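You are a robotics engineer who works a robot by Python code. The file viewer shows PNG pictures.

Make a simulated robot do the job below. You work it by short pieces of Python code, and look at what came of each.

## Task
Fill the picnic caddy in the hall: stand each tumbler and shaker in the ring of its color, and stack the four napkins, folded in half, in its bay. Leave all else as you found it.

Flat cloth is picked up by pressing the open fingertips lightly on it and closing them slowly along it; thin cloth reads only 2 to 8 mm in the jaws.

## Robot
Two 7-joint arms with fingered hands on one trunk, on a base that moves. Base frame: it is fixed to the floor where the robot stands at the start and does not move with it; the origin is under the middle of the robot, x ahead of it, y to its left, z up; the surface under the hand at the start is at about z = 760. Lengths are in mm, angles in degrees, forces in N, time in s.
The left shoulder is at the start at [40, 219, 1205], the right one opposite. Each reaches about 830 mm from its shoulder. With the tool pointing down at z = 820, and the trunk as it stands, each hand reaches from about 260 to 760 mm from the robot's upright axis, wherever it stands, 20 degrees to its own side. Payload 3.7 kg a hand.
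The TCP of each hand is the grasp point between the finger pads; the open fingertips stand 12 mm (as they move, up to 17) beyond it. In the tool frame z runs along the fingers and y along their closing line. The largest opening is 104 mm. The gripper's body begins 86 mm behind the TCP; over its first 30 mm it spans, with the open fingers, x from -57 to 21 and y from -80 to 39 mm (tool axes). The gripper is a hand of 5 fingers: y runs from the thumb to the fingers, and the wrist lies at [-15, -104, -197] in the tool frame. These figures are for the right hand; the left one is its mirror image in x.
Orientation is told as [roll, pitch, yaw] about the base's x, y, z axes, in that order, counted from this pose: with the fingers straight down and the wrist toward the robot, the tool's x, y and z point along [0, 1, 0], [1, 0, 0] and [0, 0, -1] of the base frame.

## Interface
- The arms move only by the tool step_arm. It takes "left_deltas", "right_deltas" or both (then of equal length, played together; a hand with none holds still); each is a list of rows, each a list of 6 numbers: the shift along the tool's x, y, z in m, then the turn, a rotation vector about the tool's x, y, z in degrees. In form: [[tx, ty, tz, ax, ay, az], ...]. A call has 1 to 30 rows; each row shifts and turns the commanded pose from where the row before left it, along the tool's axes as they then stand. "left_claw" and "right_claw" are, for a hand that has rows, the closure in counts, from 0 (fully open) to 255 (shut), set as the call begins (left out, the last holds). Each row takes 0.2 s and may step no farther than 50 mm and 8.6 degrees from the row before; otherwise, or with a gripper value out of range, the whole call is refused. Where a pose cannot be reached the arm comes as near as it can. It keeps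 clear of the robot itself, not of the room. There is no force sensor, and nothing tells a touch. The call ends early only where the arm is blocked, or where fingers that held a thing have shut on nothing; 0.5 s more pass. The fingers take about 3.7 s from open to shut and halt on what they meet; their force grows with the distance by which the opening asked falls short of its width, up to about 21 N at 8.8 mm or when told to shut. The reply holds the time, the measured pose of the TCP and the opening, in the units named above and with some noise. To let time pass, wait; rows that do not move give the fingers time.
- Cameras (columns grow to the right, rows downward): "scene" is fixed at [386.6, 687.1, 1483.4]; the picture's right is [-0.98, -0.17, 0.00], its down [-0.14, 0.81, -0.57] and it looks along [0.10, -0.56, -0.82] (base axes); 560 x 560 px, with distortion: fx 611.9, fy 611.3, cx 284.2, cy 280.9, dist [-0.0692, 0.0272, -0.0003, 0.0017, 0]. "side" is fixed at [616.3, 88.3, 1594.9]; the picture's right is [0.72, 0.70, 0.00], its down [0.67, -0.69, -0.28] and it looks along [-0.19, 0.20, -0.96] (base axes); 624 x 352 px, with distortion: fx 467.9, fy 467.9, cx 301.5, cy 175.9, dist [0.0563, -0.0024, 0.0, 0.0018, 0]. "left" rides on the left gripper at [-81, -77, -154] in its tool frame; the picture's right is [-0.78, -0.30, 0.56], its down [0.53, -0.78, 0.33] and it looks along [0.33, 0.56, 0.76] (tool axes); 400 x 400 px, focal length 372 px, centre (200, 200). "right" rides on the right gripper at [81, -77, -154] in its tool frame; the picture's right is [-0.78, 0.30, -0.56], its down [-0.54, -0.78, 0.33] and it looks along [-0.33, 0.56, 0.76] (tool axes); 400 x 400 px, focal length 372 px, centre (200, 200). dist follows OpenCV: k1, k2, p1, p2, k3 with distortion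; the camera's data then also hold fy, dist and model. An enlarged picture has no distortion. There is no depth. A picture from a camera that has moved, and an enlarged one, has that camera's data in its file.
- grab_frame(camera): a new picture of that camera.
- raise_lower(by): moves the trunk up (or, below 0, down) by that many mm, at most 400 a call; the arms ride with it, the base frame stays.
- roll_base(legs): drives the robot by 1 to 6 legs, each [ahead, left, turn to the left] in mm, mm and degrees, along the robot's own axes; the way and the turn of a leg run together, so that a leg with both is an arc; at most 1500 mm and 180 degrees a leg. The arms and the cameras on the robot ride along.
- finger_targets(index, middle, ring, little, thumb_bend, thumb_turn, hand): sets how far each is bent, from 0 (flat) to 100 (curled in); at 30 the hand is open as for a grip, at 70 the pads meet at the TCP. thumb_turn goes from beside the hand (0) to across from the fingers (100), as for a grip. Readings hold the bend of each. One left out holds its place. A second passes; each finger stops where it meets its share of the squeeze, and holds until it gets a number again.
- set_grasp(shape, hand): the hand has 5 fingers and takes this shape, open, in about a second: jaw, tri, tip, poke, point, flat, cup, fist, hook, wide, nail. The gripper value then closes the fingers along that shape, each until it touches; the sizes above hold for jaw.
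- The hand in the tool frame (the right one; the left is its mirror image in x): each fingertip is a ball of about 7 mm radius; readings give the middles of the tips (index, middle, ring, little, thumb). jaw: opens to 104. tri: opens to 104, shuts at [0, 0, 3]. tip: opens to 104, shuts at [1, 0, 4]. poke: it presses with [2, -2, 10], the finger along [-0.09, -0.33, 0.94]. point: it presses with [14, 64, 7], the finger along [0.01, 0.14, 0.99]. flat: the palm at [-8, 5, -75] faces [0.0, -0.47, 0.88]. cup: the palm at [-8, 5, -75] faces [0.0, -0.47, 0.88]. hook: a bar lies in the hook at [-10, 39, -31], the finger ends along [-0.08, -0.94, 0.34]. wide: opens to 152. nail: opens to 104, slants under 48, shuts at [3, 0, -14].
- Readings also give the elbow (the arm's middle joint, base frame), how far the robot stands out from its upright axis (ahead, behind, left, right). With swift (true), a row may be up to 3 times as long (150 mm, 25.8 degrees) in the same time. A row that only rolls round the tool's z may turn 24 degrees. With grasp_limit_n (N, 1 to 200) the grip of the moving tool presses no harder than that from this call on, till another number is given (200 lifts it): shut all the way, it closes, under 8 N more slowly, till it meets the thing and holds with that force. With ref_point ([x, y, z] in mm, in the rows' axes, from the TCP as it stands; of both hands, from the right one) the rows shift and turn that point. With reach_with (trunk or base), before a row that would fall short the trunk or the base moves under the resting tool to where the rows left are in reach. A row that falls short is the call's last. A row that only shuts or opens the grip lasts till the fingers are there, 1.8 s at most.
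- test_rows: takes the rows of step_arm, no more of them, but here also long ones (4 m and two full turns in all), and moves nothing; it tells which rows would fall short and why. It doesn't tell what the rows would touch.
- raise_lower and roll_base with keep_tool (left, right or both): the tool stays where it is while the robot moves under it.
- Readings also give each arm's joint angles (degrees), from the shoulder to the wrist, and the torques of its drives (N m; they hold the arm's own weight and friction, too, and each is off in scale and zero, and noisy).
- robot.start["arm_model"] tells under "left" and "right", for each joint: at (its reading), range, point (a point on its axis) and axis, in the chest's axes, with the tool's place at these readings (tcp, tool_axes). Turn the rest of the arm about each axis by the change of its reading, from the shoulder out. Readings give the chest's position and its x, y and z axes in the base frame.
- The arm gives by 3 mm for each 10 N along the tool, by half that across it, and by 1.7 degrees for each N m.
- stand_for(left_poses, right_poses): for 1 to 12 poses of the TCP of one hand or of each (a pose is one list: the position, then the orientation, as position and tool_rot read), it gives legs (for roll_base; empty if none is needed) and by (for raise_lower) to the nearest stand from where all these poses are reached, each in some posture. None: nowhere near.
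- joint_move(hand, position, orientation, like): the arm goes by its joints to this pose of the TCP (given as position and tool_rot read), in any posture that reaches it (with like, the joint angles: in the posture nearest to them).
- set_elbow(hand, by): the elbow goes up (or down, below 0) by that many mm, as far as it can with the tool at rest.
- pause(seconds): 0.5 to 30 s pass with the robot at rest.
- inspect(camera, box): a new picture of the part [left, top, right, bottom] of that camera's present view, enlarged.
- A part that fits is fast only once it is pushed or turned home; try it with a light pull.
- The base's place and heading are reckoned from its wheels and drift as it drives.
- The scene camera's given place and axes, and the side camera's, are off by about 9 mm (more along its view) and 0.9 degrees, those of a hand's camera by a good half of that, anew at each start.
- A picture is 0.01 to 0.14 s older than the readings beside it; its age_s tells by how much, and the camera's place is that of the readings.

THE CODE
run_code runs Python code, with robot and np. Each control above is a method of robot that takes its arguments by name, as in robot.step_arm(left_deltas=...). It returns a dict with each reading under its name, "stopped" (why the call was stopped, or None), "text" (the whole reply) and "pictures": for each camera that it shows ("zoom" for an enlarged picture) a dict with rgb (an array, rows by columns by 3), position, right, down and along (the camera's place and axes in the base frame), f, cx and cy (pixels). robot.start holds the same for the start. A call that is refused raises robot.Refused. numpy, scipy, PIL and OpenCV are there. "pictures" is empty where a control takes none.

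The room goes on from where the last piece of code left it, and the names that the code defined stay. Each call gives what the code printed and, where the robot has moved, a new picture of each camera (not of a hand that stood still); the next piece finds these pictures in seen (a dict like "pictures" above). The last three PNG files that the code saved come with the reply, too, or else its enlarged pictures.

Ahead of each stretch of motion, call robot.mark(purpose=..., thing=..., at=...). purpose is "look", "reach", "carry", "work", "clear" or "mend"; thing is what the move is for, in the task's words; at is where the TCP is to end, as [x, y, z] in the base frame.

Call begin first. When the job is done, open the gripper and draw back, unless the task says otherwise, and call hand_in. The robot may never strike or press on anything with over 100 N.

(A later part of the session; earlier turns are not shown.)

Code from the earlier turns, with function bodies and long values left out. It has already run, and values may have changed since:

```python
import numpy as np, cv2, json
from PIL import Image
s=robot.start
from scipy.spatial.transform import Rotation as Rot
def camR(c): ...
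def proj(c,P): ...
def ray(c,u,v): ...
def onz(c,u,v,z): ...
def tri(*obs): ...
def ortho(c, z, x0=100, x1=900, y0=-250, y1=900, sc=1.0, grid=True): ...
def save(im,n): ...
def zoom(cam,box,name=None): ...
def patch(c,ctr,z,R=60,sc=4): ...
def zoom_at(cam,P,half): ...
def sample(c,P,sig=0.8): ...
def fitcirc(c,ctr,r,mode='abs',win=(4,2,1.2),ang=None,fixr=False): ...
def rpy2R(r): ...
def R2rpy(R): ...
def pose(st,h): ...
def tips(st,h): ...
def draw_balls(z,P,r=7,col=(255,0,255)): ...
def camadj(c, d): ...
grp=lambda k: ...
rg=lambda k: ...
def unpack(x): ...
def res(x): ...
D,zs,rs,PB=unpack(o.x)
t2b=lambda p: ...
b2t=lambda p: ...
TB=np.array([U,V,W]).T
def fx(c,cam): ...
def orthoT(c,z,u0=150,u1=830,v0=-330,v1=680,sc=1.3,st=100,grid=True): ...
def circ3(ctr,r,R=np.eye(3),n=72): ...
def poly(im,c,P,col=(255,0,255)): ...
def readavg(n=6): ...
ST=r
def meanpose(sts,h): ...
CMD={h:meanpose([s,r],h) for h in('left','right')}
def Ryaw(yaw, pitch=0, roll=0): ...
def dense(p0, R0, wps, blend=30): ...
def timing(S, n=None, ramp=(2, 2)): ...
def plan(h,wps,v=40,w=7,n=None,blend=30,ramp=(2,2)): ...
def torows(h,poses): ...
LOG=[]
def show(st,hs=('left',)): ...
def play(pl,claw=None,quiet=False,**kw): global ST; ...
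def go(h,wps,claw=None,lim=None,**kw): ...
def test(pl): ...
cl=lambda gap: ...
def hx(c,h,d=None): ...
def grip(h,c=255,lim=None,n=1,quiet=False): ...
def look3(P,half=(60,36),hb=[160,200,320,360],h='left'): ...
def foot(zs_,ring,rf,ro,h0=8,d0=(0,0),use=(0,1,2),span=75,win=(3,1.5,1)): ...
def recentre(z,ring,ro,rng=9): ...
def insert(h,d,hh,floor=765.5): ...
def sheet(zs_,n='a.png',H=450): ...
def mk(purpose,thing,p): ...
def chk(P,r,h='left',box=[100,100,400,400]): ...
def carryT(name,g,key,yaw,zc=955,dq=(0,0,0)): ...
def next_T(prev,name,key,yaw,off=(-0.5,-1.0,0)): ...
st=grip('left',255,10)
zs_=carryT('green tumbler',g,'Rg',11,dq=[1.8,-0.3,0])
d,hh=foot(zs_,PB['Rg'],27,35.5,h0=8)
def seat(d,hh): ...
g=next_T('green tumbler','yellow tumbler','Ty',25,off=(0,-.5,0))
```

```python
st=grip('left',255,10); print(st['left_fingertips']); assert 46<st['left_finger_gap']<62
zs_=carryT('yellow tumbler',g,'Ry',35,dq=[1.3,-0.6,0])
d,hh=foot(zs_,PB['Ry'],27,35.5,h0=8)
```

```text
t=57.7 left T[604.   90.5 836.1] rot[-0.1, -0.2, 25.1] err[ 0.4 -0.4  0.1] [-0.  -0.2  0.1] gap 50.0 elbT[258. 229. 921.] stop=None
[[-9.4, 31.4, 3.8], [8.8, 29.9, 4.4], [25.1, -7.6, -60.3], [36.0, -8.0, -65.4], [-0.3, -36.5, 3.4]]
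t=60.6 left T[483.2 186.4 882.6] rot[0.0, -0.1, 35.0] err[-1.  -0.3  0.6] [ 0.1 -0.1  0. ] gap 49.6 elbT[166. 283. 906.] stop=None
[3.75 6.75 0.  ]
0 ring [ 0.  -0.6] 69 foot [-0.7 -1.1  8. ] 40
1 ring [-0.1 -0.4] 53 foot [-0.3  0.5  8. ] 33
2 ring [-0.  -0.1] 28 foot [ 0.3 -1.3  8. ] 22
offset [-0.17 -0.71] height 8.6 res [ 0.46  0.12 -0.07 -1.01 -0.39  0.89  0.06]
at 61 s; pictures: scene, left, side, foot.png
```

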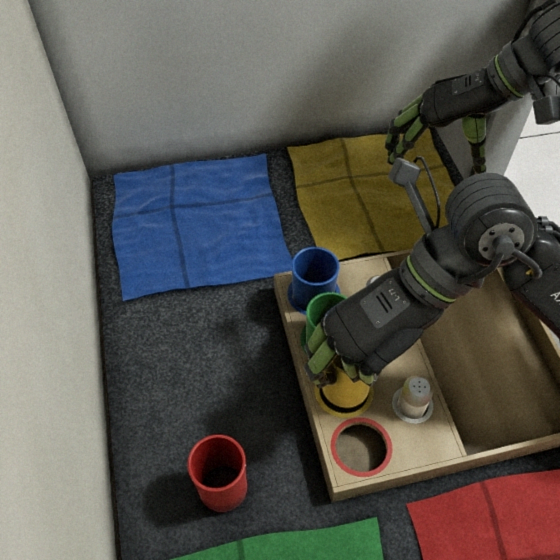

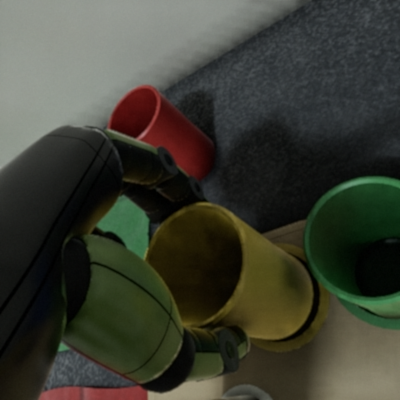

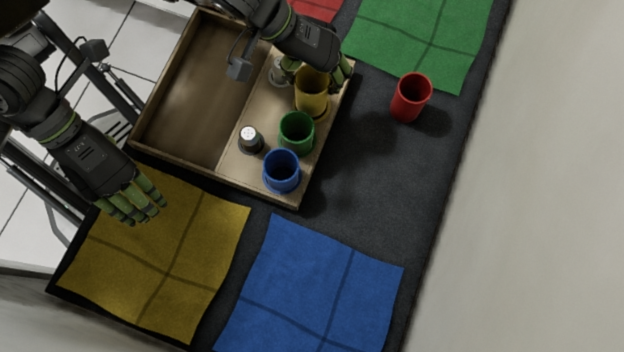

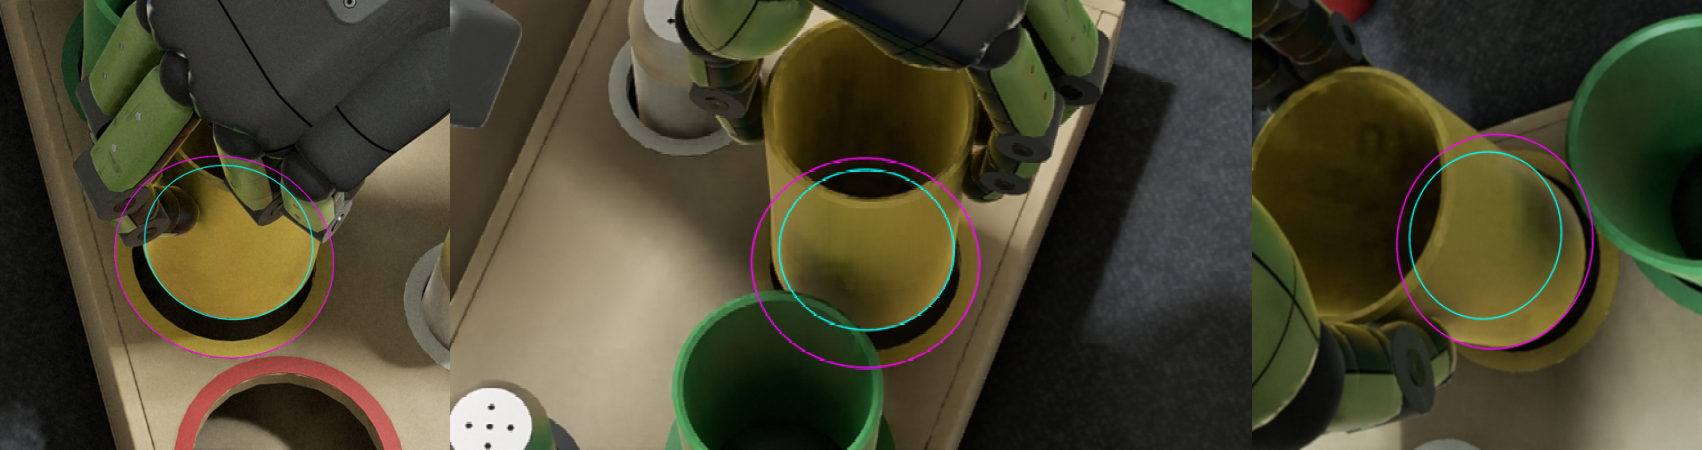

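```python
d,hh=foot(zs_,PB['Ry'],27,35.5,h0=8,use=(0,1)); hh=min(hh,8.5)
seat(d,hh)
g=next_T('yellow tumbler','red tumbler','Tr',25,off=(0,-.5,0))
```

```text
0 ring [ 0.  -0.6] 69 foot [-0.7 -1.1  8. ] 40
1 ring [-0.1 -0.4] 53 foot [-0.3  0.5  8. ] 33
2 ring [-0.  -0.1] 28 foot [ 0.3 -1.3  8. ] 22
offset [-0.2 -0.2] height 9.6 res [ 0.4   0.15 -0.4  -0.15  0.16]
t=62.8 left T[484.1 186.4 844. ] rot[0.0, -0.2, 35.0] err[-0.3 -0.4  0.9] [ 0.1 -0.2  0. ] gap 49.5 elbT[141. 282. 903.] stop=None
[[-9.4, 31.4, 3.8], [8.8, 29.9, 4.4], [25.1, -5.2, -65.7], [37.6, -5.4, -71.2], [-0.3, -36.5, 3.4]] [4.25, 3.41, 3.1, 4.17, -0.36, 0.7, -0.07] [6.05, 3.88, 2.66, 4.22, -0.56, 0.84, -0.06]
t=64.1 left T[484.3 186.5 843.4] rot[0.0, -0.1, 35.0] err[-0.1 -0.3  0.3] [ 0.1 -0.1  0. ] gap 80.0 elbT[141. 282. 903.] stop=None
t=67.3 left T[646.3 258.7 837.1] rot[0.0, -0.1, 25.1] err[-0.1 -0.5  1.1] [ 0.  -0.1  0.1] gap 79.4 elbT[263. 299. 943.] stop=None
at 67 s; pictures: scene, left, side, foot.png, a.png
```

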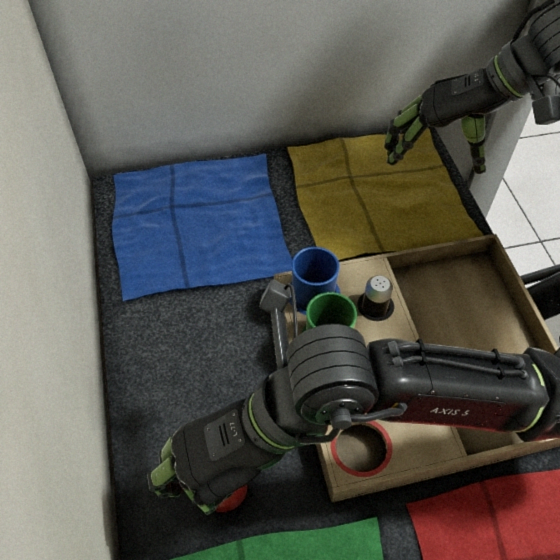

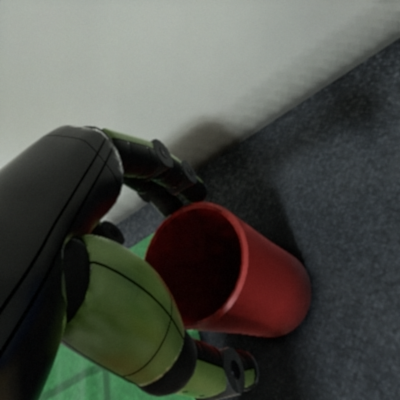

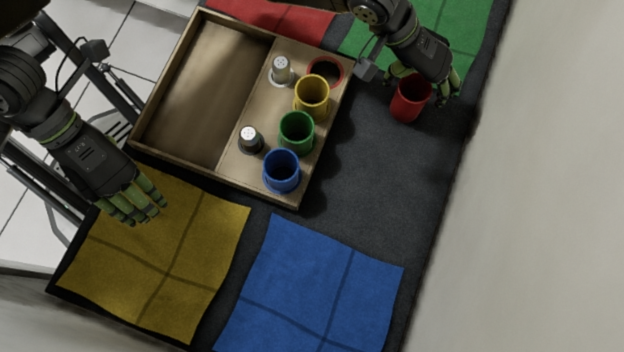

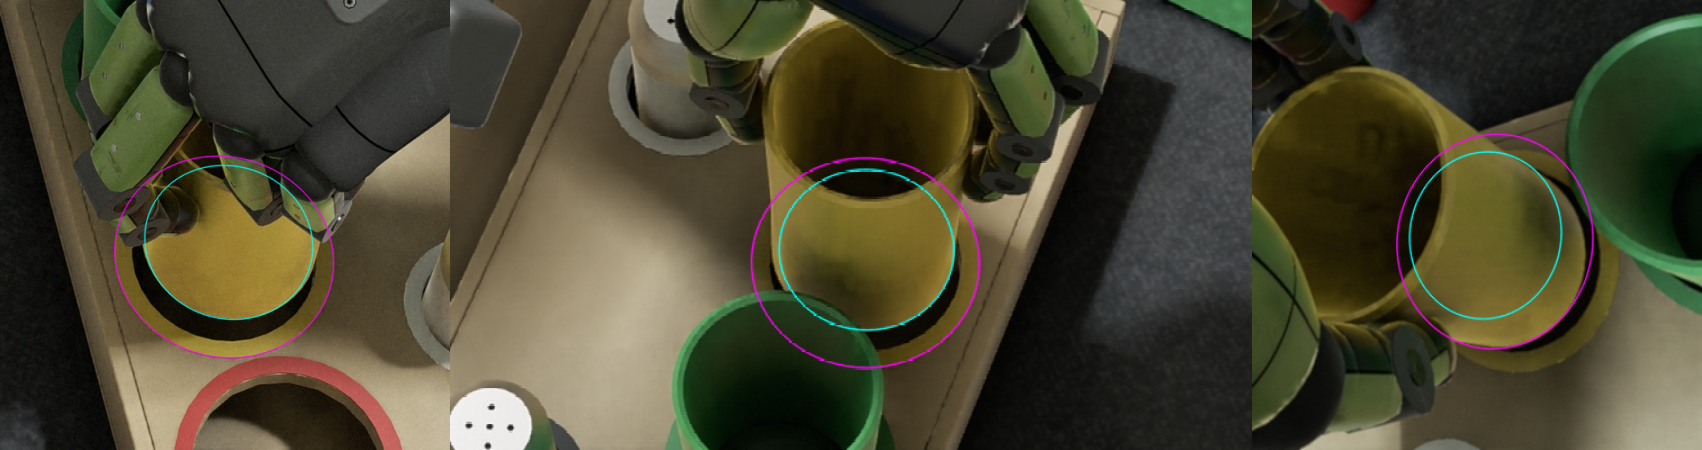

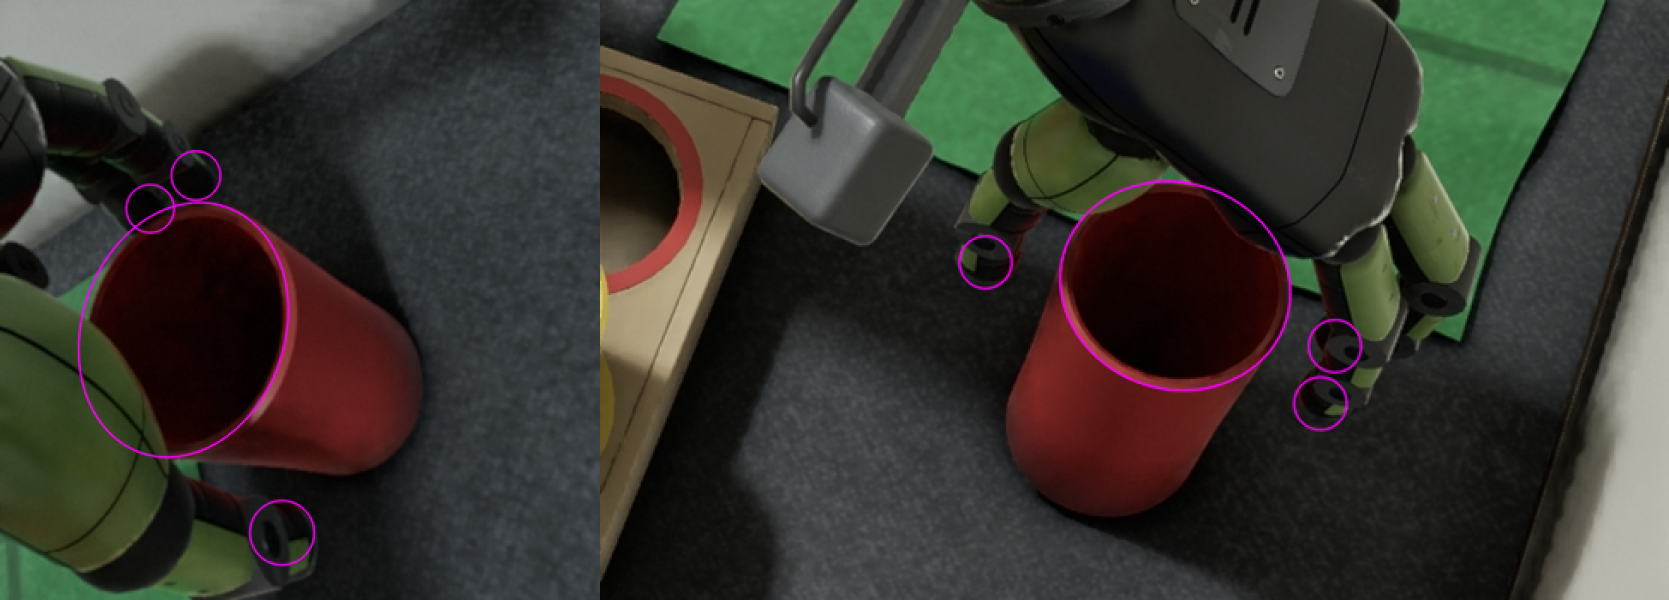

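```python
st=grip('left',255,10); print(st['left_fingertips']); assert 46<st['left_finger_gap']<62
zs_=carryT('red tumbler',g,'Rr',11,zc=915,dq=[1.3,-0.4,0])
d,hh=foot(zs_,PB['Rr'],27,35.5,h0=8)
LV=[(dict(seen['left']),dict(ST))]
```

```text
t=69.2 left T[646.2 258.6 837.2] rot[0.0, -0.1, 25.1] err[-0.2 -0.7  1.2] [ 0.  -0.1  0.1] gap 50.5 elbT[262. 298. 943.] stop=None
[[-8.6, 34.2, 4.2], [9.1, 31.6, 3.5], [25.0, -6.6, -60.1], [37.0, -8.2, -66.1], [0.7, -33.6, 3.1]]
t=72.1 left T[483.7 258.7 883.1] rot[0.2, -0.2, 11.2] err[-0.6 -0.3  1.1] [ 0.2 -0.2  0.2] gap 50.2 elbT[138. 336. 925.] stop=None
[ 0.  -1.5  0. ]
0 ring [ 0.  -0.6] 71 foot [0.5 0.2 8. ] 36
1 ring [ 0.1 -0.7] 47 foot [0.5 1.3 8. ] 32
2 ring [0.2 0.2] 71 foot [-0.3  0.3  8. ] 34
offset [0.22 0.58] height 8.1 res [-0.25  0.32 -0.33 -0.67  0.58  0.36  0.01]
at 72 s; pictures: scene, left, side, foot.png
```

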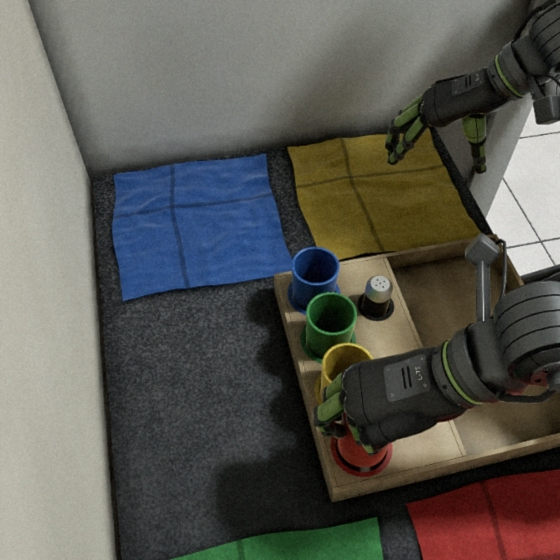

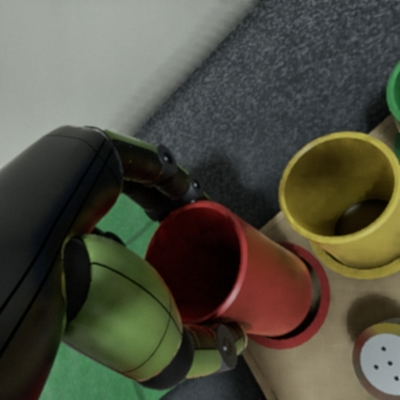

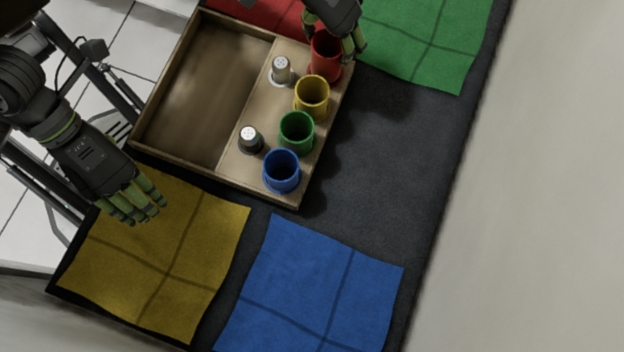

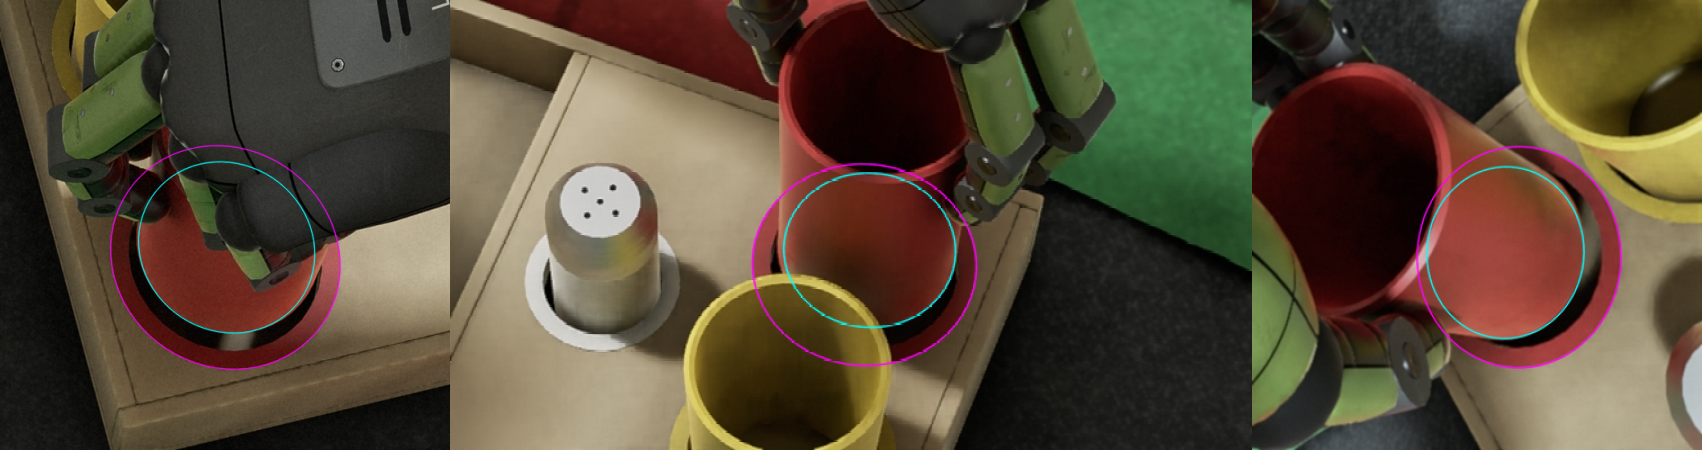

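```python
seat(d,hh)
p,R=CMD['left']; mk('clear','red tumbler',[p[0],p[1],900])
st=grip('left',cl(80)); print(st['text'])
```

```text
t=74.4 left T[483.5 257.7 845.7] rot[0.2, -0.2, 11.2] err[-0.5 -1.   2.2] [ 0.2 -0.2  0.2] gap 50.2 elbT[119. 327. 920.] stop=None
[[-8.5, 33.4, 3.9], [9.1, 31.6, 3.5], [25.7, -3.7, -66.4], [37.5, -5.5, -70.5], [-1.1, -33.5, 3.4]] [2.87, 5.71, 3.49, 4.01, -0.11, 0.67, -0.09] [3.98, 6.43, 3.81, 4.05, -0.16, 0.94, -0.09]
t=75.7 left T[483.5 258.4 844.3] rot[0.1, -0.2, 11.2] err[-0.5 -0.2  0.8] [ 0.1 -0.2  0.2] gap 81.9 elbT[119. 327. 920.] stop=None
time_s: 75.7
left_position: [344.1, 426.8, 844.3]
left_tool_rot: [0.1, -0.2, 11.2]
left_finger_gap: 81.9
left_shape: tri
left_bend: [39.0, 39.0, 97.0, 97.0, 38.0, 98.0]
left_fingertips: [[-9.1, 46.7, 4.0], [8.0, 46.8, 4.0], [24.4, -6.0, -57.3], [36.6, -7.8, -63.8], [-0.3, -48.7, 2.7]]
left_joint angles: [-14.9, 21.8, 32.0, 123.4, 31.2, -80.9, -2.2]
left_joint torques: [3.38, 5.67, 3.88, 4.94, 0.02, 0.79, -0.09]
left_elbow: [-18.2, 347.0, 919.9]
right_position: [289.2, 45.7, 889.6]
right_tool_rot: [-0.1, 0.4, 0.4]
right_finger_gap: 103.7
right_shape: jaw
right_bend: [30.0, 30.0, 30.0, 30.0, 30.0, 97.0]
right_fingertips: [[6.8, 57.7, 3.4], [-11.0, 59.0, 3.6], [-28.2, 58.9, 0.2], [-43.0, 57.4, -19.1], [-0.3, -59.4, 1.7]]
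right_joint angles: [7.9, -5.3, -61.2, 126.6, -29.8, -112.9, 44.3]
right_joint torques: [6.65, -5.5, 0.63, 3.58, -0.52, 0.57, 0.08]
right_elbow: [93.0, -171.9, 895.9]
left joints allow a turn about the tool's z of: [210.0, -250.0]
trunk travel left (down, up): [-441.0, 30.0]
robot x, y, heading: [4.4, -1.1, -0.0]
stands out: [420.0, 310.0, 490.0, 280.0]
chest position: [-0.0, 2.0, 1204.8]
chest axes: [[1.0, 0.0, -0.0001], [0.0, 1.0, -0.0018], [0.0001, 0.0018, 1.0]]
at 76 s; pictures: scene, left, side
```

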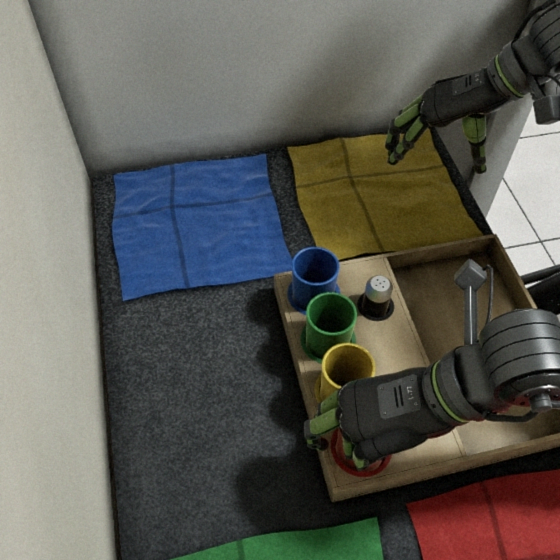

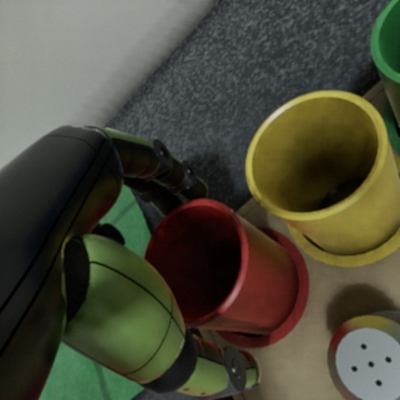

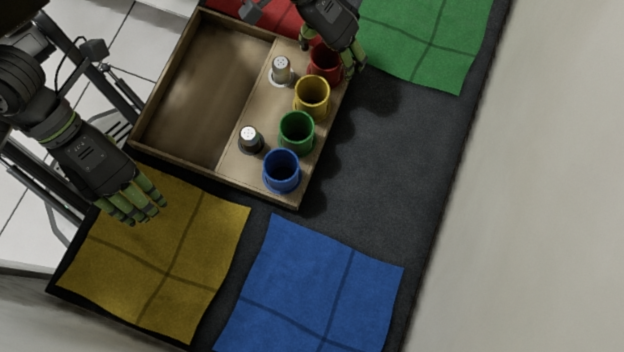

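```python
za=fx(zoom('scene',[60,110,330,380]),'scene'); zb=fx(zoom('scene',[270,60,560,350]),'scene')
sheet([za,zb],'a.png',760)
zc=fx(zoom('side',[0,150,330,352]),'side'); sheet([zc],'b.png',700)
im=np.maximum(orthoT(za,761,150,830,-340,60,1.6,50),orthoT(zb,761,150,830,-340,60,1.6,50))
im2=orthoT(fx(seen['side'],'side'),761,150,830,-340,60,1.6,50)
save(np.hstack([im,im2]),'c.png')
```

```text
at 76 s; pictures: a.png, b.png, c.png
```

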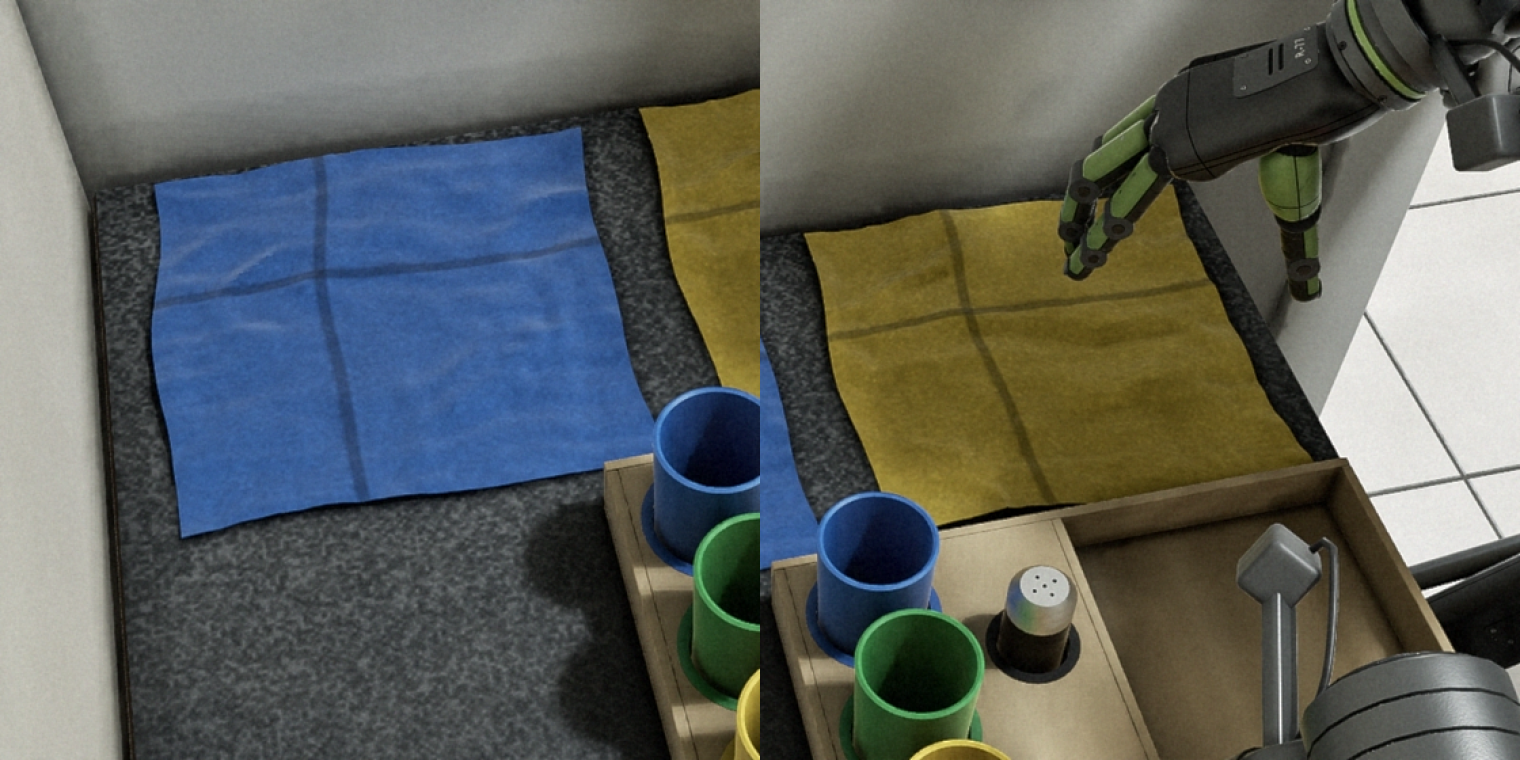

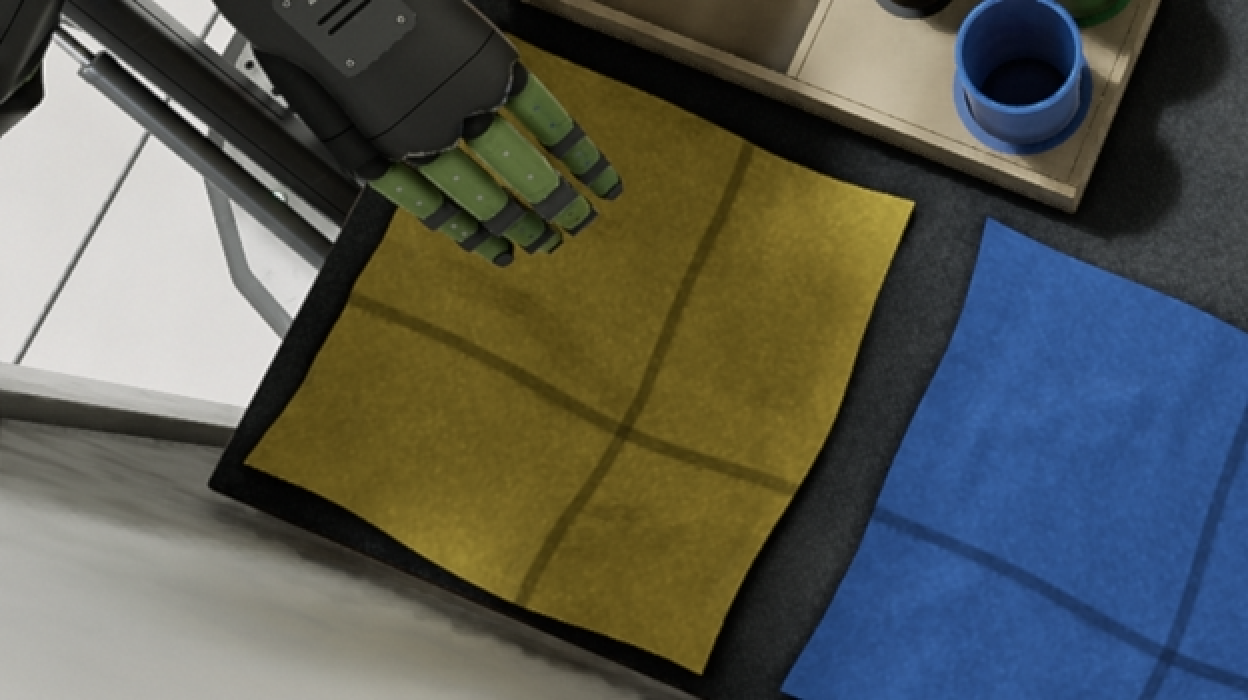

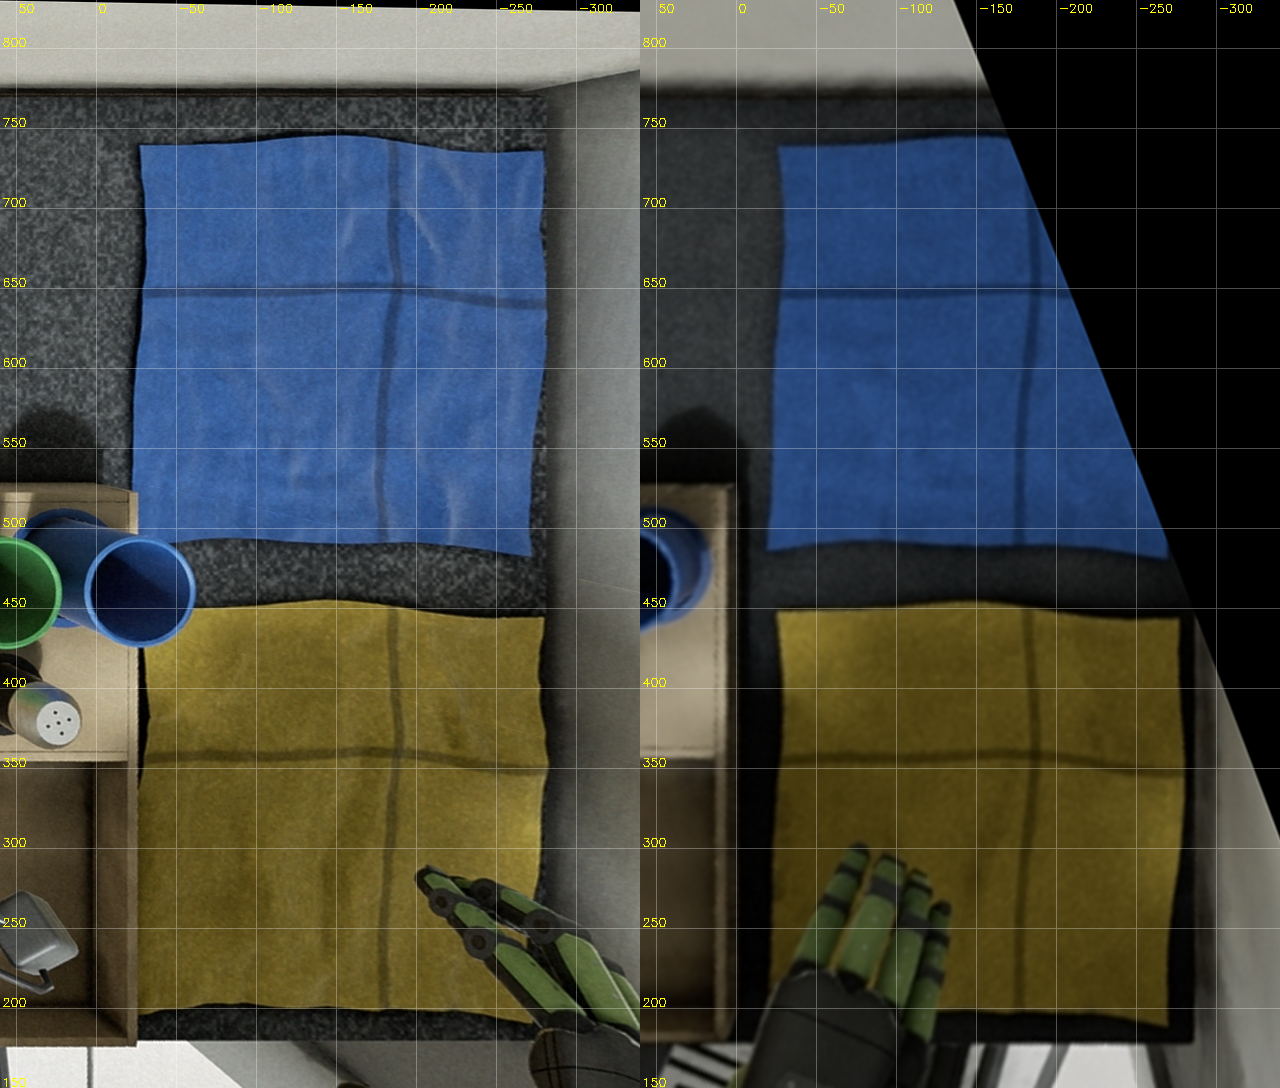

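```python
AM=s['arm_model']
def fk(h,q):
    m=AM[h]; R=np.eye(3); t=np.zeros(3); pts=[];axs=[]
    for i in range(7):
        a=np.array(m['axis'][i]); a=a/np.linalg.norm(a); p=np.array(m['point'][i])
        pts.append(R@p+t); axs.append(R@a)
        Q=Rot.from_rotvec(a*np.radians(q[i]-m['at'][i])).as_matrix(); t=R@(p-Q@p)+t; R=R@Q
    return R@np.array(m['tcp'])+t, R@np.array(m['tool_axes']).T, np.array(pts), np.array(axs)
def ik(h,p,R,q0,elb=None,we=0.05,it=60):
    q=np.array(q0,float); rg=np.array(AM[h]['range'])
    for _ in range(it):
        P,Q,pts,ax=fk(h,q); e=np.r_[p-P,200*Rot.from_matrix(R@Q.T).as_rotvec()]
        J=np.vstack([np.cross(ax,P-pts).T,200*ax.T])
        if elb is not None:
            Je=np.cross(ax,pts[3]-pts).T; Je[:,3:]=0; e2=np.r_[e,we*(elb-pts[3])]; J=np.vstack([J,we*Je])
        else: e2=e
        dq=np.degrees(np.linalg.solve(J.T@J+4*np.eye(7),J.T@e2)); dq*=min(1,15/max(abs(dq).max(),1e-9))
        q=np.clip(q+dq,rg[:,0],rg[:,1])
        if abs(dq).max()<.02: break
    P,Q,pts,ax=fk(h,q); return q,np.linalg.norm(np.r_[p-P,200*Rot.from_matrix(R@Q.T).as_rotvec()]),pts
def swivel(h,pts):
    S,E,Wr=pts[1],pts[3],pts[5]; a=(Wr-S)/np.linalg.norm(Wr-S); dn=np.array([0,0,-1.]); dn=dn-a*(dn@a); dn/=np.linalg.norm(dn); o=np.cross(a,dn)*(1 if h=='left' else -1)
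    return np.degrees(np.arctan2((E-S)@o,(E-S)@dn))
last=None
for st in [s]+LOG:
    q=np.array(st['left_joint angles'])
    if last is not None and abs(q-last).max()<3: continue
    last=q; P,Q,pts,ax=fk('left',q); print(st['time_s'],q.round(),round(swivel('left',pts)),(P+st['chest position']-st['left_position']).round(1),pts[3].round(),pts[5].round())
P,Q,pts,ax=fk('right',s['right_joint angles']); print(swivel('right',pts),pts.round())
# wall end edges
def vline(c1,uv1,c2,uv2):
    a=c1['position'][:2]; da=ray(c1,*uv1)[:2]; b=c2['position'][:2]; db=ray(c2,*uv2)[:2]
    t=np.linalg.solve(np.array([da,-db]).T,b-a); return b2t(np.r_[a+t[0]*da,0]).round()
for uv in [(0,365),(0,420),(240,408),(230,445)]: print(vline(zb,((1400-760)*560/760,230*560/760),zc,(uv[0]*zc['rgb'].shape[0]/700,uv[1]*zc['rgb'].shape[0]/700)))
```

```text
0.0 [-15.  42.  27. 137.  47. -90.  15.] 46 [-0.1 -1.4  2. ] [  -1.  437. -224.] [237. 374. -65.]
4.0 [  2.  38.  12. 113.  12. -94.  47.] 39 [ 0.3 -1.2  3.2] [  68.  417. -244.] [ 335.  405. -123.]
5.5 [  1.  33.   9. 106.   3. -88.  55.] 37 [ 0.  -1.   2.5] [  63.  391. -264.] [ 345.  394. -183.]
10.0 [ -18.   27.    5.  142.   -6. -108.   63.] 35 [-0.2 -1.2  2.2] [ -29.  365. -272.] [ 219.  280. -140.]
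12.1 [ -22.   26.    3.  137.   -9. -100.   65.] 35 [-0.1 -1.5  1.6] [ -46.  355. -272.] [ 221.  280. -176.]
16.9 [  8.  37.   0. 100.  25. -71.  22.] 42 [ 0.3 -1.4  3. ] [  93.  409. -247.] [ 379.  390. -183.]
21.9 [  -0.   24.  -23.  138.  -12. -110.   57.] 26 [-0.1 -1.2  1.5] [  57.  338. -292.] [ 251.  181. -138.]
24.6 [  -5.   24.  -23.  134.  -14. -102.   60.] 26 [ 0.2 -0.9  1.6] [  34.  340. -292.] [ 252.  181. -176.]
29.9 [ 40.  16.   0.  72. -18. -91.  53.] 13 [ 0.6 -1.5  3.3] [ 249.  307. -221.] [ 526.  338. -128.]
31.2 [ 37.  16.   0.  68. -18. -85.  56.] 13 [ 0.2 -1.2  3. ] [ 240.  302. -230.] [ 525.  337. -168.]
36.7 [  10.    1.  -10.  124.  -26. -105.   36.] 3 [ 0.3 -1.6  1.6] [ 113.  218. -308.] [ 336.  172. -123.]
39.1 [   8.    9.  -16.  120.  -19. -101.   47.] 13 [ 0.4 -0.9  1.7] [ 100.  263. -307.] [ 338.  172. -160.]
43.4 [ 37.  12. -11.  73.  -5. -77.  37.] 17 [-0.1 -0.9  2.4] [ 242.  278. -236.] [ 526.  246. -168.]
48.8 [  0.  22.   4. 131.  13. -94.  20.] 24 [ 0.1 -1.6  2. ] [  61.  335. -293.] [ 295.  285. -122.]
51.1 [ -4.  20.   3. 127.  11. -86.  19.] 24 [ 0.3 -0.8  2. ] [  38.  329. -296.] [ 294.  285. -160.]
55.8 [ 17.  17.  -3. 101.   1. -84.  28.] 19 [ 0.  -0.8  2.3] [ 148.  310. -283.] [ 418.  285. -169.]
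60.6 [ -3.  19.  12. 132.   2. -99.  30.] 21 [-0.3 -1.   1.9] [  42.  323. -298.] [ 277.  309. -123.]
62.8 [ -8.  17.  11. 128.  -0. -91.  31.] 22 [-0.1 -1.1  2.3] [  19.  314. -301.] [ 278.  309. -162.]
67.3 [ 14.  29.  16.  91.  18. -75.  10.] 24 [ 0.2 -0.9  3. ] [ 125.  376. -261.] [ 392.  456. -168.]
72.1 [-12.  25.  34. 127.  34. -88.   0.] 30 [-0.3 -1.5  2.2] [  -4.  361. -279.] [ 238.  417. -123.]
74.4 [-15.  22.  32. 124.  31. -81.  -2.] 31 [-0.3 -1.   1.9] [ -18.  345. -284.] [ 238.  416. -160.]
4.6814269626176115 [[  40. -153.    0.]
 [  40. -222.    0.]
 [  53. -212.  -94.]
 [  93. -174. -310.]
 [ 128. -102. -257.]
 [ 186.   26. -116.]
 [ 218.   26. -160.]]
[ -16. -285.    0.]
[ -49. -325.    0.]
[ -15. -285.    0.]
[ -45. -320.    0.]
at 76 s; pictures: none, as the robot has not moved
```

```python
def RT(yaw=0,tilt=0,roll=0):  # in table frame; tilt>0: fingers point forward
    return rpy2R([roll,-tilt,yaw])
def tochest(stand,p,R):
    bu,bv,hd,dz=stand; Q=Rot.from_euler('z',hd,degrees=True).as_matrix()
    c=np.array([bu,bv,1204.5+dz])+Q@[-4.2,3.3,0]
    return Q.T@(np.array(p,float)-c),Q.T@R,c,Q
def solve(h,stand,p,R,sw=25,q0=None):
    pc_,Rc,c,Q=tochest(stand,p,R); sg=1 if h=='left' else -1
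    S=np.array([39.8,219*sg,0]); Wr=pc_+Rc@[15*sg,-104,-197]; dd=np.linalg.norm(Wr-S); a=(Wr-S)/dd
    dn=np.array([0,0,-1.]); dn-=a*(dn@a); dn/=np.linalg.norm(dn); o=np.cross(a,dn)*sg
    x=np.clip((dd*dd+318**2-295**2)/(2*dd),-317,317); E=S+a*x+np.sqrt(318**2-x*x)*(np.cos(np.radians(sw))*dn+np.sin(np.radians(sw))*o)
    best=None
    for qq in ([q0] if q0 is not None else [[0,25,0,115,0,-90,30],[0,25,0,115,40,-70,-50],[0,25,0,115,-30,-100,90]]):
        q,e,pts=ik(h,pc_,Rc,qq,E); q,e,pts=ik(h,pc_,Rc,q)
        if best is None or e<best[1]-.5: best=(q,e,pts)
    q,e,pts=best; rg=np.array(AM[h]['range']); mar=np.minimum(q-rg[:,0],rg[:,1]-q)
    return dict(q=q,e=e,dd=dd,mar=mar.min(),j=mar.argmin()+1,elb=c+Q@pts[3],wr=pts[5],sw=swivel(h,pts))
def ev(stand,seq):
    print('stand',stand)
    for n,h,p,R in seq:
        o=solve(h,stand,p,R); print(f" {n:8s}{h:6s} e{o['e']:.0f} d{o['dd']:.0f} mar{o['mar']:.0f}(j{o['j']}) sw{o['sw']:.0f} elb{o['elb'].round()} wr{o['wr'].round()} q{o['q'].round()}")
seqY=[('pickY','right',[220,-150,772],RT(-90)),('pickY','left',[428,-150,772],RT(-90)),('liftY','right',[220,-150,940],RT(-90)),('liftY','left',[428,-150,940],RT(-90))]
seqP=[('over','right',[345,47,940],RT(0)),('over','left',[345,257,940],RT(0)),('lay','right',[228,47,782],RT(0,20)),('lay','left',[228,257,782],RT(0,20))]
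seqB=[('pickB','left',[615,-42,772],RT(0)),('pickB2','left',[615,40,785],RT(0)),('pickB2','right',[615,-170,772],RT(0))]
np.set_printoptions(suppress=True,linewidth=200)
ev((-110,70,-25,0),seqY+seqP); ev((-150,110,-15,-60),seqY+seqP); ev((20,70,-5,-60),seqB)
def sf(seq):
    a={}
    for n,h,p,R in seq: a.setdefault(h+'_poses',[]).append([float(x) for x in np.r_[t2b(p),R2rpy(TB@R)]])
    return robot.stand_for(**a)['text']
print(sf(seqY));print(sf(seqP));print(sf(seqY+seqP));print(sf(seqB));print(sf(seqB+seqP))
```

```text
stand (-110, 70, -25, 0)
 pickY   right  e2 d452 mar0(j6) sw8 elb[ -64. -144.  905.] wr[ 339.   25. -235.] q[  15.   -5.  -44.   92.  -32. -115.   96.]
 pickY   left   e0 d574 mar25(j2) sw25 elb[233. 157. 995.] wr[ 554.  126. -235.] q[ 45.   2. -31.  48.  51. -63. -52.]
 liftY   right  e59 d392 mar0(j2) sw-12 elb[-27. -63. 932.] wr[345.   7. -91.] q[  16.  -23.  -28.  108.  -69. -115.   56.]
 liftY   left   e0 d527 mar28(j2) sw25 elb[ 264.  161. 1031.] wr[554. 126. -67.] q[ 53.   5. -28.  68.  50. -85. -35.]
 over    right  e0 d450 mar8(j2) sw25 elb[  58. -139.  984.] wr[338. 110. -67.] q[ 41. -15. -55.  92.   5. -96.  36.]
 over    left   e0 d235 mar2(j4) sw25 elb[ 76. 379. 919.] wr[237. 328. -67.] q[  -3.   24.   21.  142.   18. -108.   23.]
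 lay     right  e0 d397 mar32(j2) sw25 elb[ -99. -211.  902.] wr[ 176.   35. -273.] q[ 16.   9. -80. 106. -31. -69.  63.]
 lay     left   e0 d277 mar10(j4) sw27 elb[-222.  298.  999.] wr[  75.  253. -273.] q[-52. -12.  15. 134.  -7. -24.  13.]
stand (-150, 110, -15, -60)
 pickY   right  e0 d420 mar0(j6) sw-5 elb[-62. -71. 849.] wr[ 387.  -62. -175.] q[  15.  -11.  -21.  101.  -47. -115.   76.]
 pickY   left   e41 d642 mar1(j4) sw-147 elb[ 182.  124. 1060.] wr[ 581.   -2. -180.] q[ 70. -20. -40.   3.  66. -56. -67.]
 liftY   right  e68 d382 mar0(j2) sw-14 elb[ 19. -29. 904.] wr[395. -83. -18.] q[  30.  -23.  -10.  110.  -76. -115.   42.]
 liftY   left   e6 d618 mar4(j2) sw-152 elb[ 198.  127. 1143.] wr[611.   0.  -9.] q[ 86. -19. -29.   6.  58. -70. -57.]
 over    right  e0 d435 mar11(j6) sw25 elb[  76. -119.  947.] wr[402.  22.  -7.] q[  48.   -8.  -41.   96.    9. -104.   32.]
 over    left   e1 d302 mar0(j6) sw33 elb[129. 432. 918.] wr[340. 254.  -7.] q[  29.   31.  -11.  128.   23. -115.   37.]
 lay     right  e0 d346 mar26(j4) sw25 elb[-106. -192.  845.] wr[ 230.  -24. -213.] q[ 14.  15. -63. 118. -24. -75.  52.]
 lay     left   e0 d249 mar4(j4) sw26 elb[-147.  472.  885.] wr[ 167.  208. -213.] q[-30.  25. -16. 140. -28. -63.  50.]
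stand (20, 70, -5, -60)
 pickB   left   e0 d566 mar10(j2) sw25 elb[305. 182. 953.] wr[ 501.  -57. -175.] q[ 48. -13. -43.  52.  -3. -72.  50.]
 pickB2  left   e0 d521 mar21(j2) sw25 elb[296. 246. 921.] wr[ 494.   24. -162.] q[ 42.  -2. -39.  71.  -0. -78.  43.]
 pickB2  right  e0 d507 mar37(j2) sw25 elb[ 228. -236.  906.] wr[ 515. -215. -175.] q[ 36.  14. -21.  76.  16. -70.  12.]
legs: []
by: -100.0
legs: [[-150.0, 0.0, 0.0]]
by: 0.0
legs: None
by: None
legs: [[75.0, 75.0, 0.0]]
by: -100.0
legs: None
by: None
at 76 s; pictures: scene, side
```

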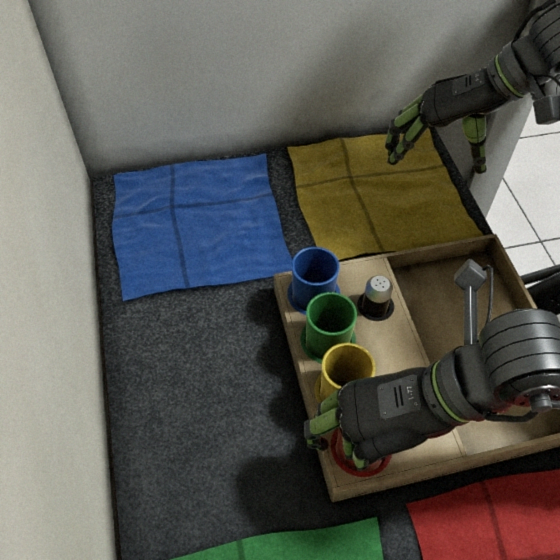

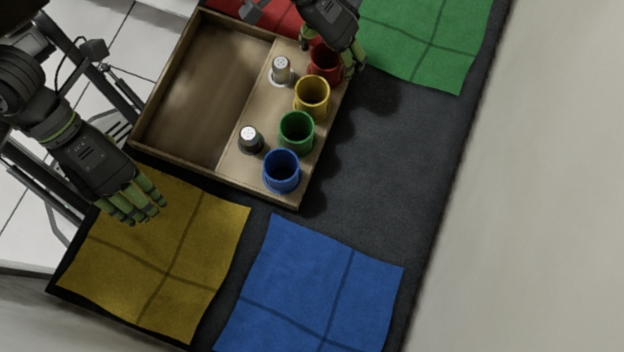

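```python
import os,glob
print(os.getcwd(),sorted(os.listdir('.'))[:200])
z=zoom('side',[120,0,220,56]); save(cv2.resize(z['rgb'],None,fx=2,fy=2,interpolation=cv2.INTER_CUBIC),'a.png')
z=zoom('side',[0,0,200,113]); save(cv2.resize(z['rgb'],None,fx=2,fy=2,interpolation=cv2.INTER_CUBIC),'b.png')
```

```text
/workdir/runs/start0 ['.link', '.mark', '.new', '.shown', 'a.png', 'b.png', 'c.png', 'foot.png', 'g0.png', 'now.json', 'o1.png', 'o2.png', 'o3.png', 'p.png', 'pics', 'printed.txt', 'sc_a.png', 'scene2.png', 'si_a.png', 'si_b.png', 'side2.png', 't_scene.png', 't_side.png']
at 76 s; pictures: a.png, b.png
```

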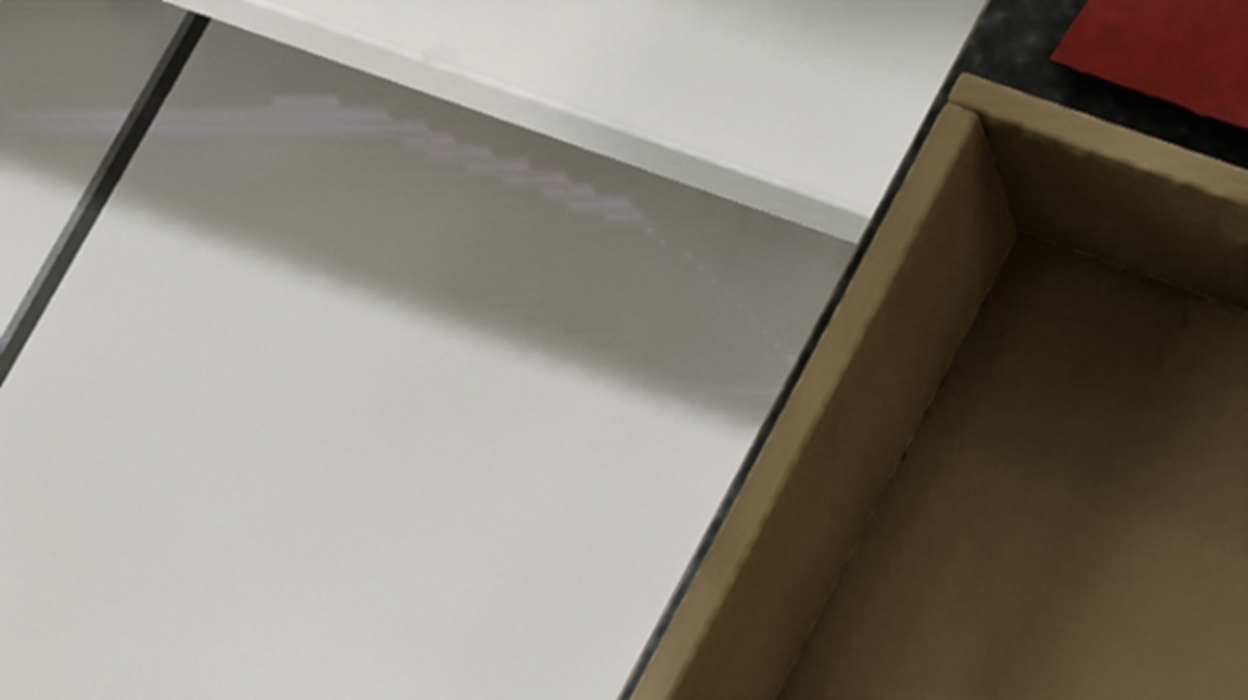

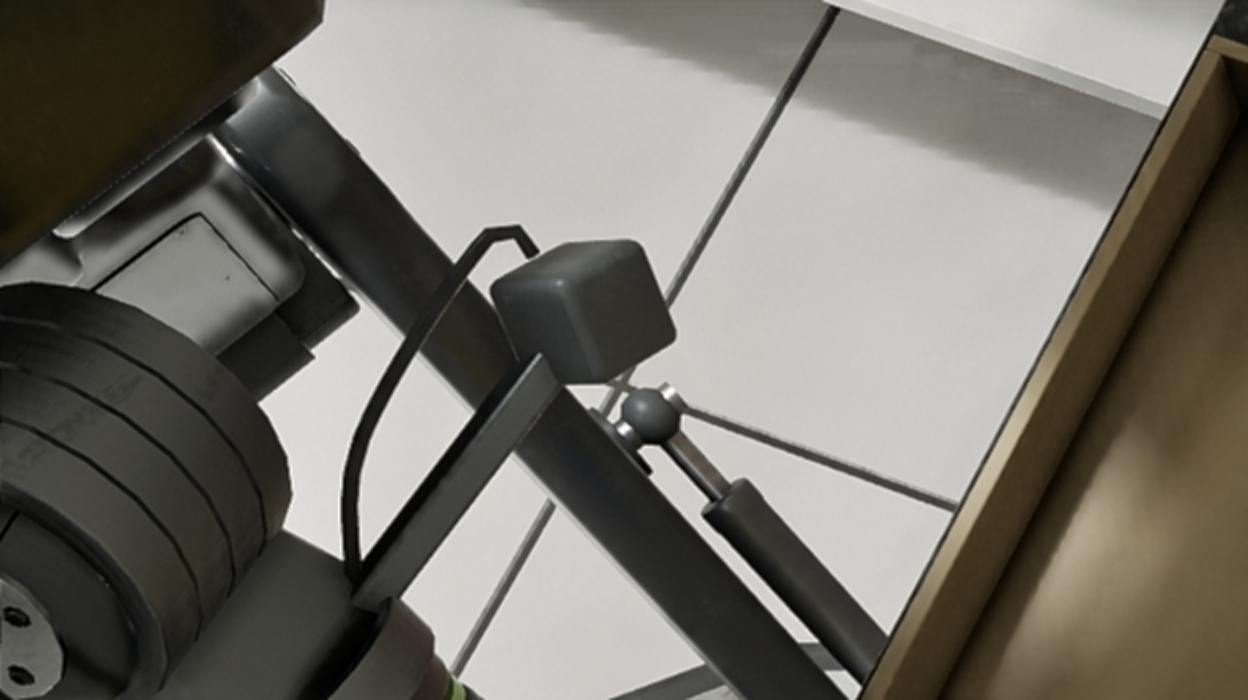

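```python
fs=sorted(os.listdir('pics')); print(len(fs),[f for f in fs if 'left' in f][:40])
f=[f for f in fs if 'left' in f][3]; im=Image.open('pics/'+f); print(f,im.info)
```

```text
338 ['000_left.json', '000_left.png', '001_left.json', '001_left.png', '038_left.json', '038_left.png', '040_left.json', '040_left.png', '043_left.json', '043_left.png', '049_left.json', '049_left.png', '056_left.json', '056_left.png', '061_left.json', '061_left.png', '067_left.json', '067_left.png', '073_left.json', '073_left.png', '078_left.json', '078_left.png', '084_left.json', '084_left.png', '091_left.json', '091_left.png', '096_left.json', '096_left.png', '101_left.json', '101_left.png', '107_left.json', '107_left.png', '113_left.json', '113_left.png', '119_left.json', '119_left.png', '125_left.json', '125_left.png', '131_left.json', '131_left.png']
001_left.png {}
at 76 s; pictures: none, as the robot has not moved
```

```python
print(open('pics/049_left.json').read())
def loadpic(n):
    j=json.load(open(f'pics/{n}.json')); c={k:(np.array(v,float) if isinstance(v,list) else v) for k,v in j.items()}
    c['rgb']=np.array(Image.open(f'pics/{n}.png').convert('RGB')); return c
ns=[f[:-4] for f in fs if f.endswith('left.png')]
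cs=[loadpic(n) for n in ns]
tiles=[]
for n,c in zip(ns,cs):
    im=cv2.resize(c['rgb'],(280,280),interpolation=cv2.INTER_AREA); cv2.putText(im,n,(3,275),0,.5,(255,255,0),1); tiles.append(im)
while len(tiles)%6: tiles.append(tiles[0]*0)
save(np.vstack([np.hstack(tiles[i:i+6]) for i in range(0,len(tiles),6)]),'a.png')
```

```text
{"position": [442.2, 371.0, 975.7], "right": [0.5057, -0.6595, -0.5562], "down": [-0.8626, -0.3784, -0.3356], "along": [0.0108, 0.6495, -0.7603], "f": 371.5, "cx": 200.0, "cy": 200.0, "age_s": 0.027}
at 76 s; pictures: a.png
```

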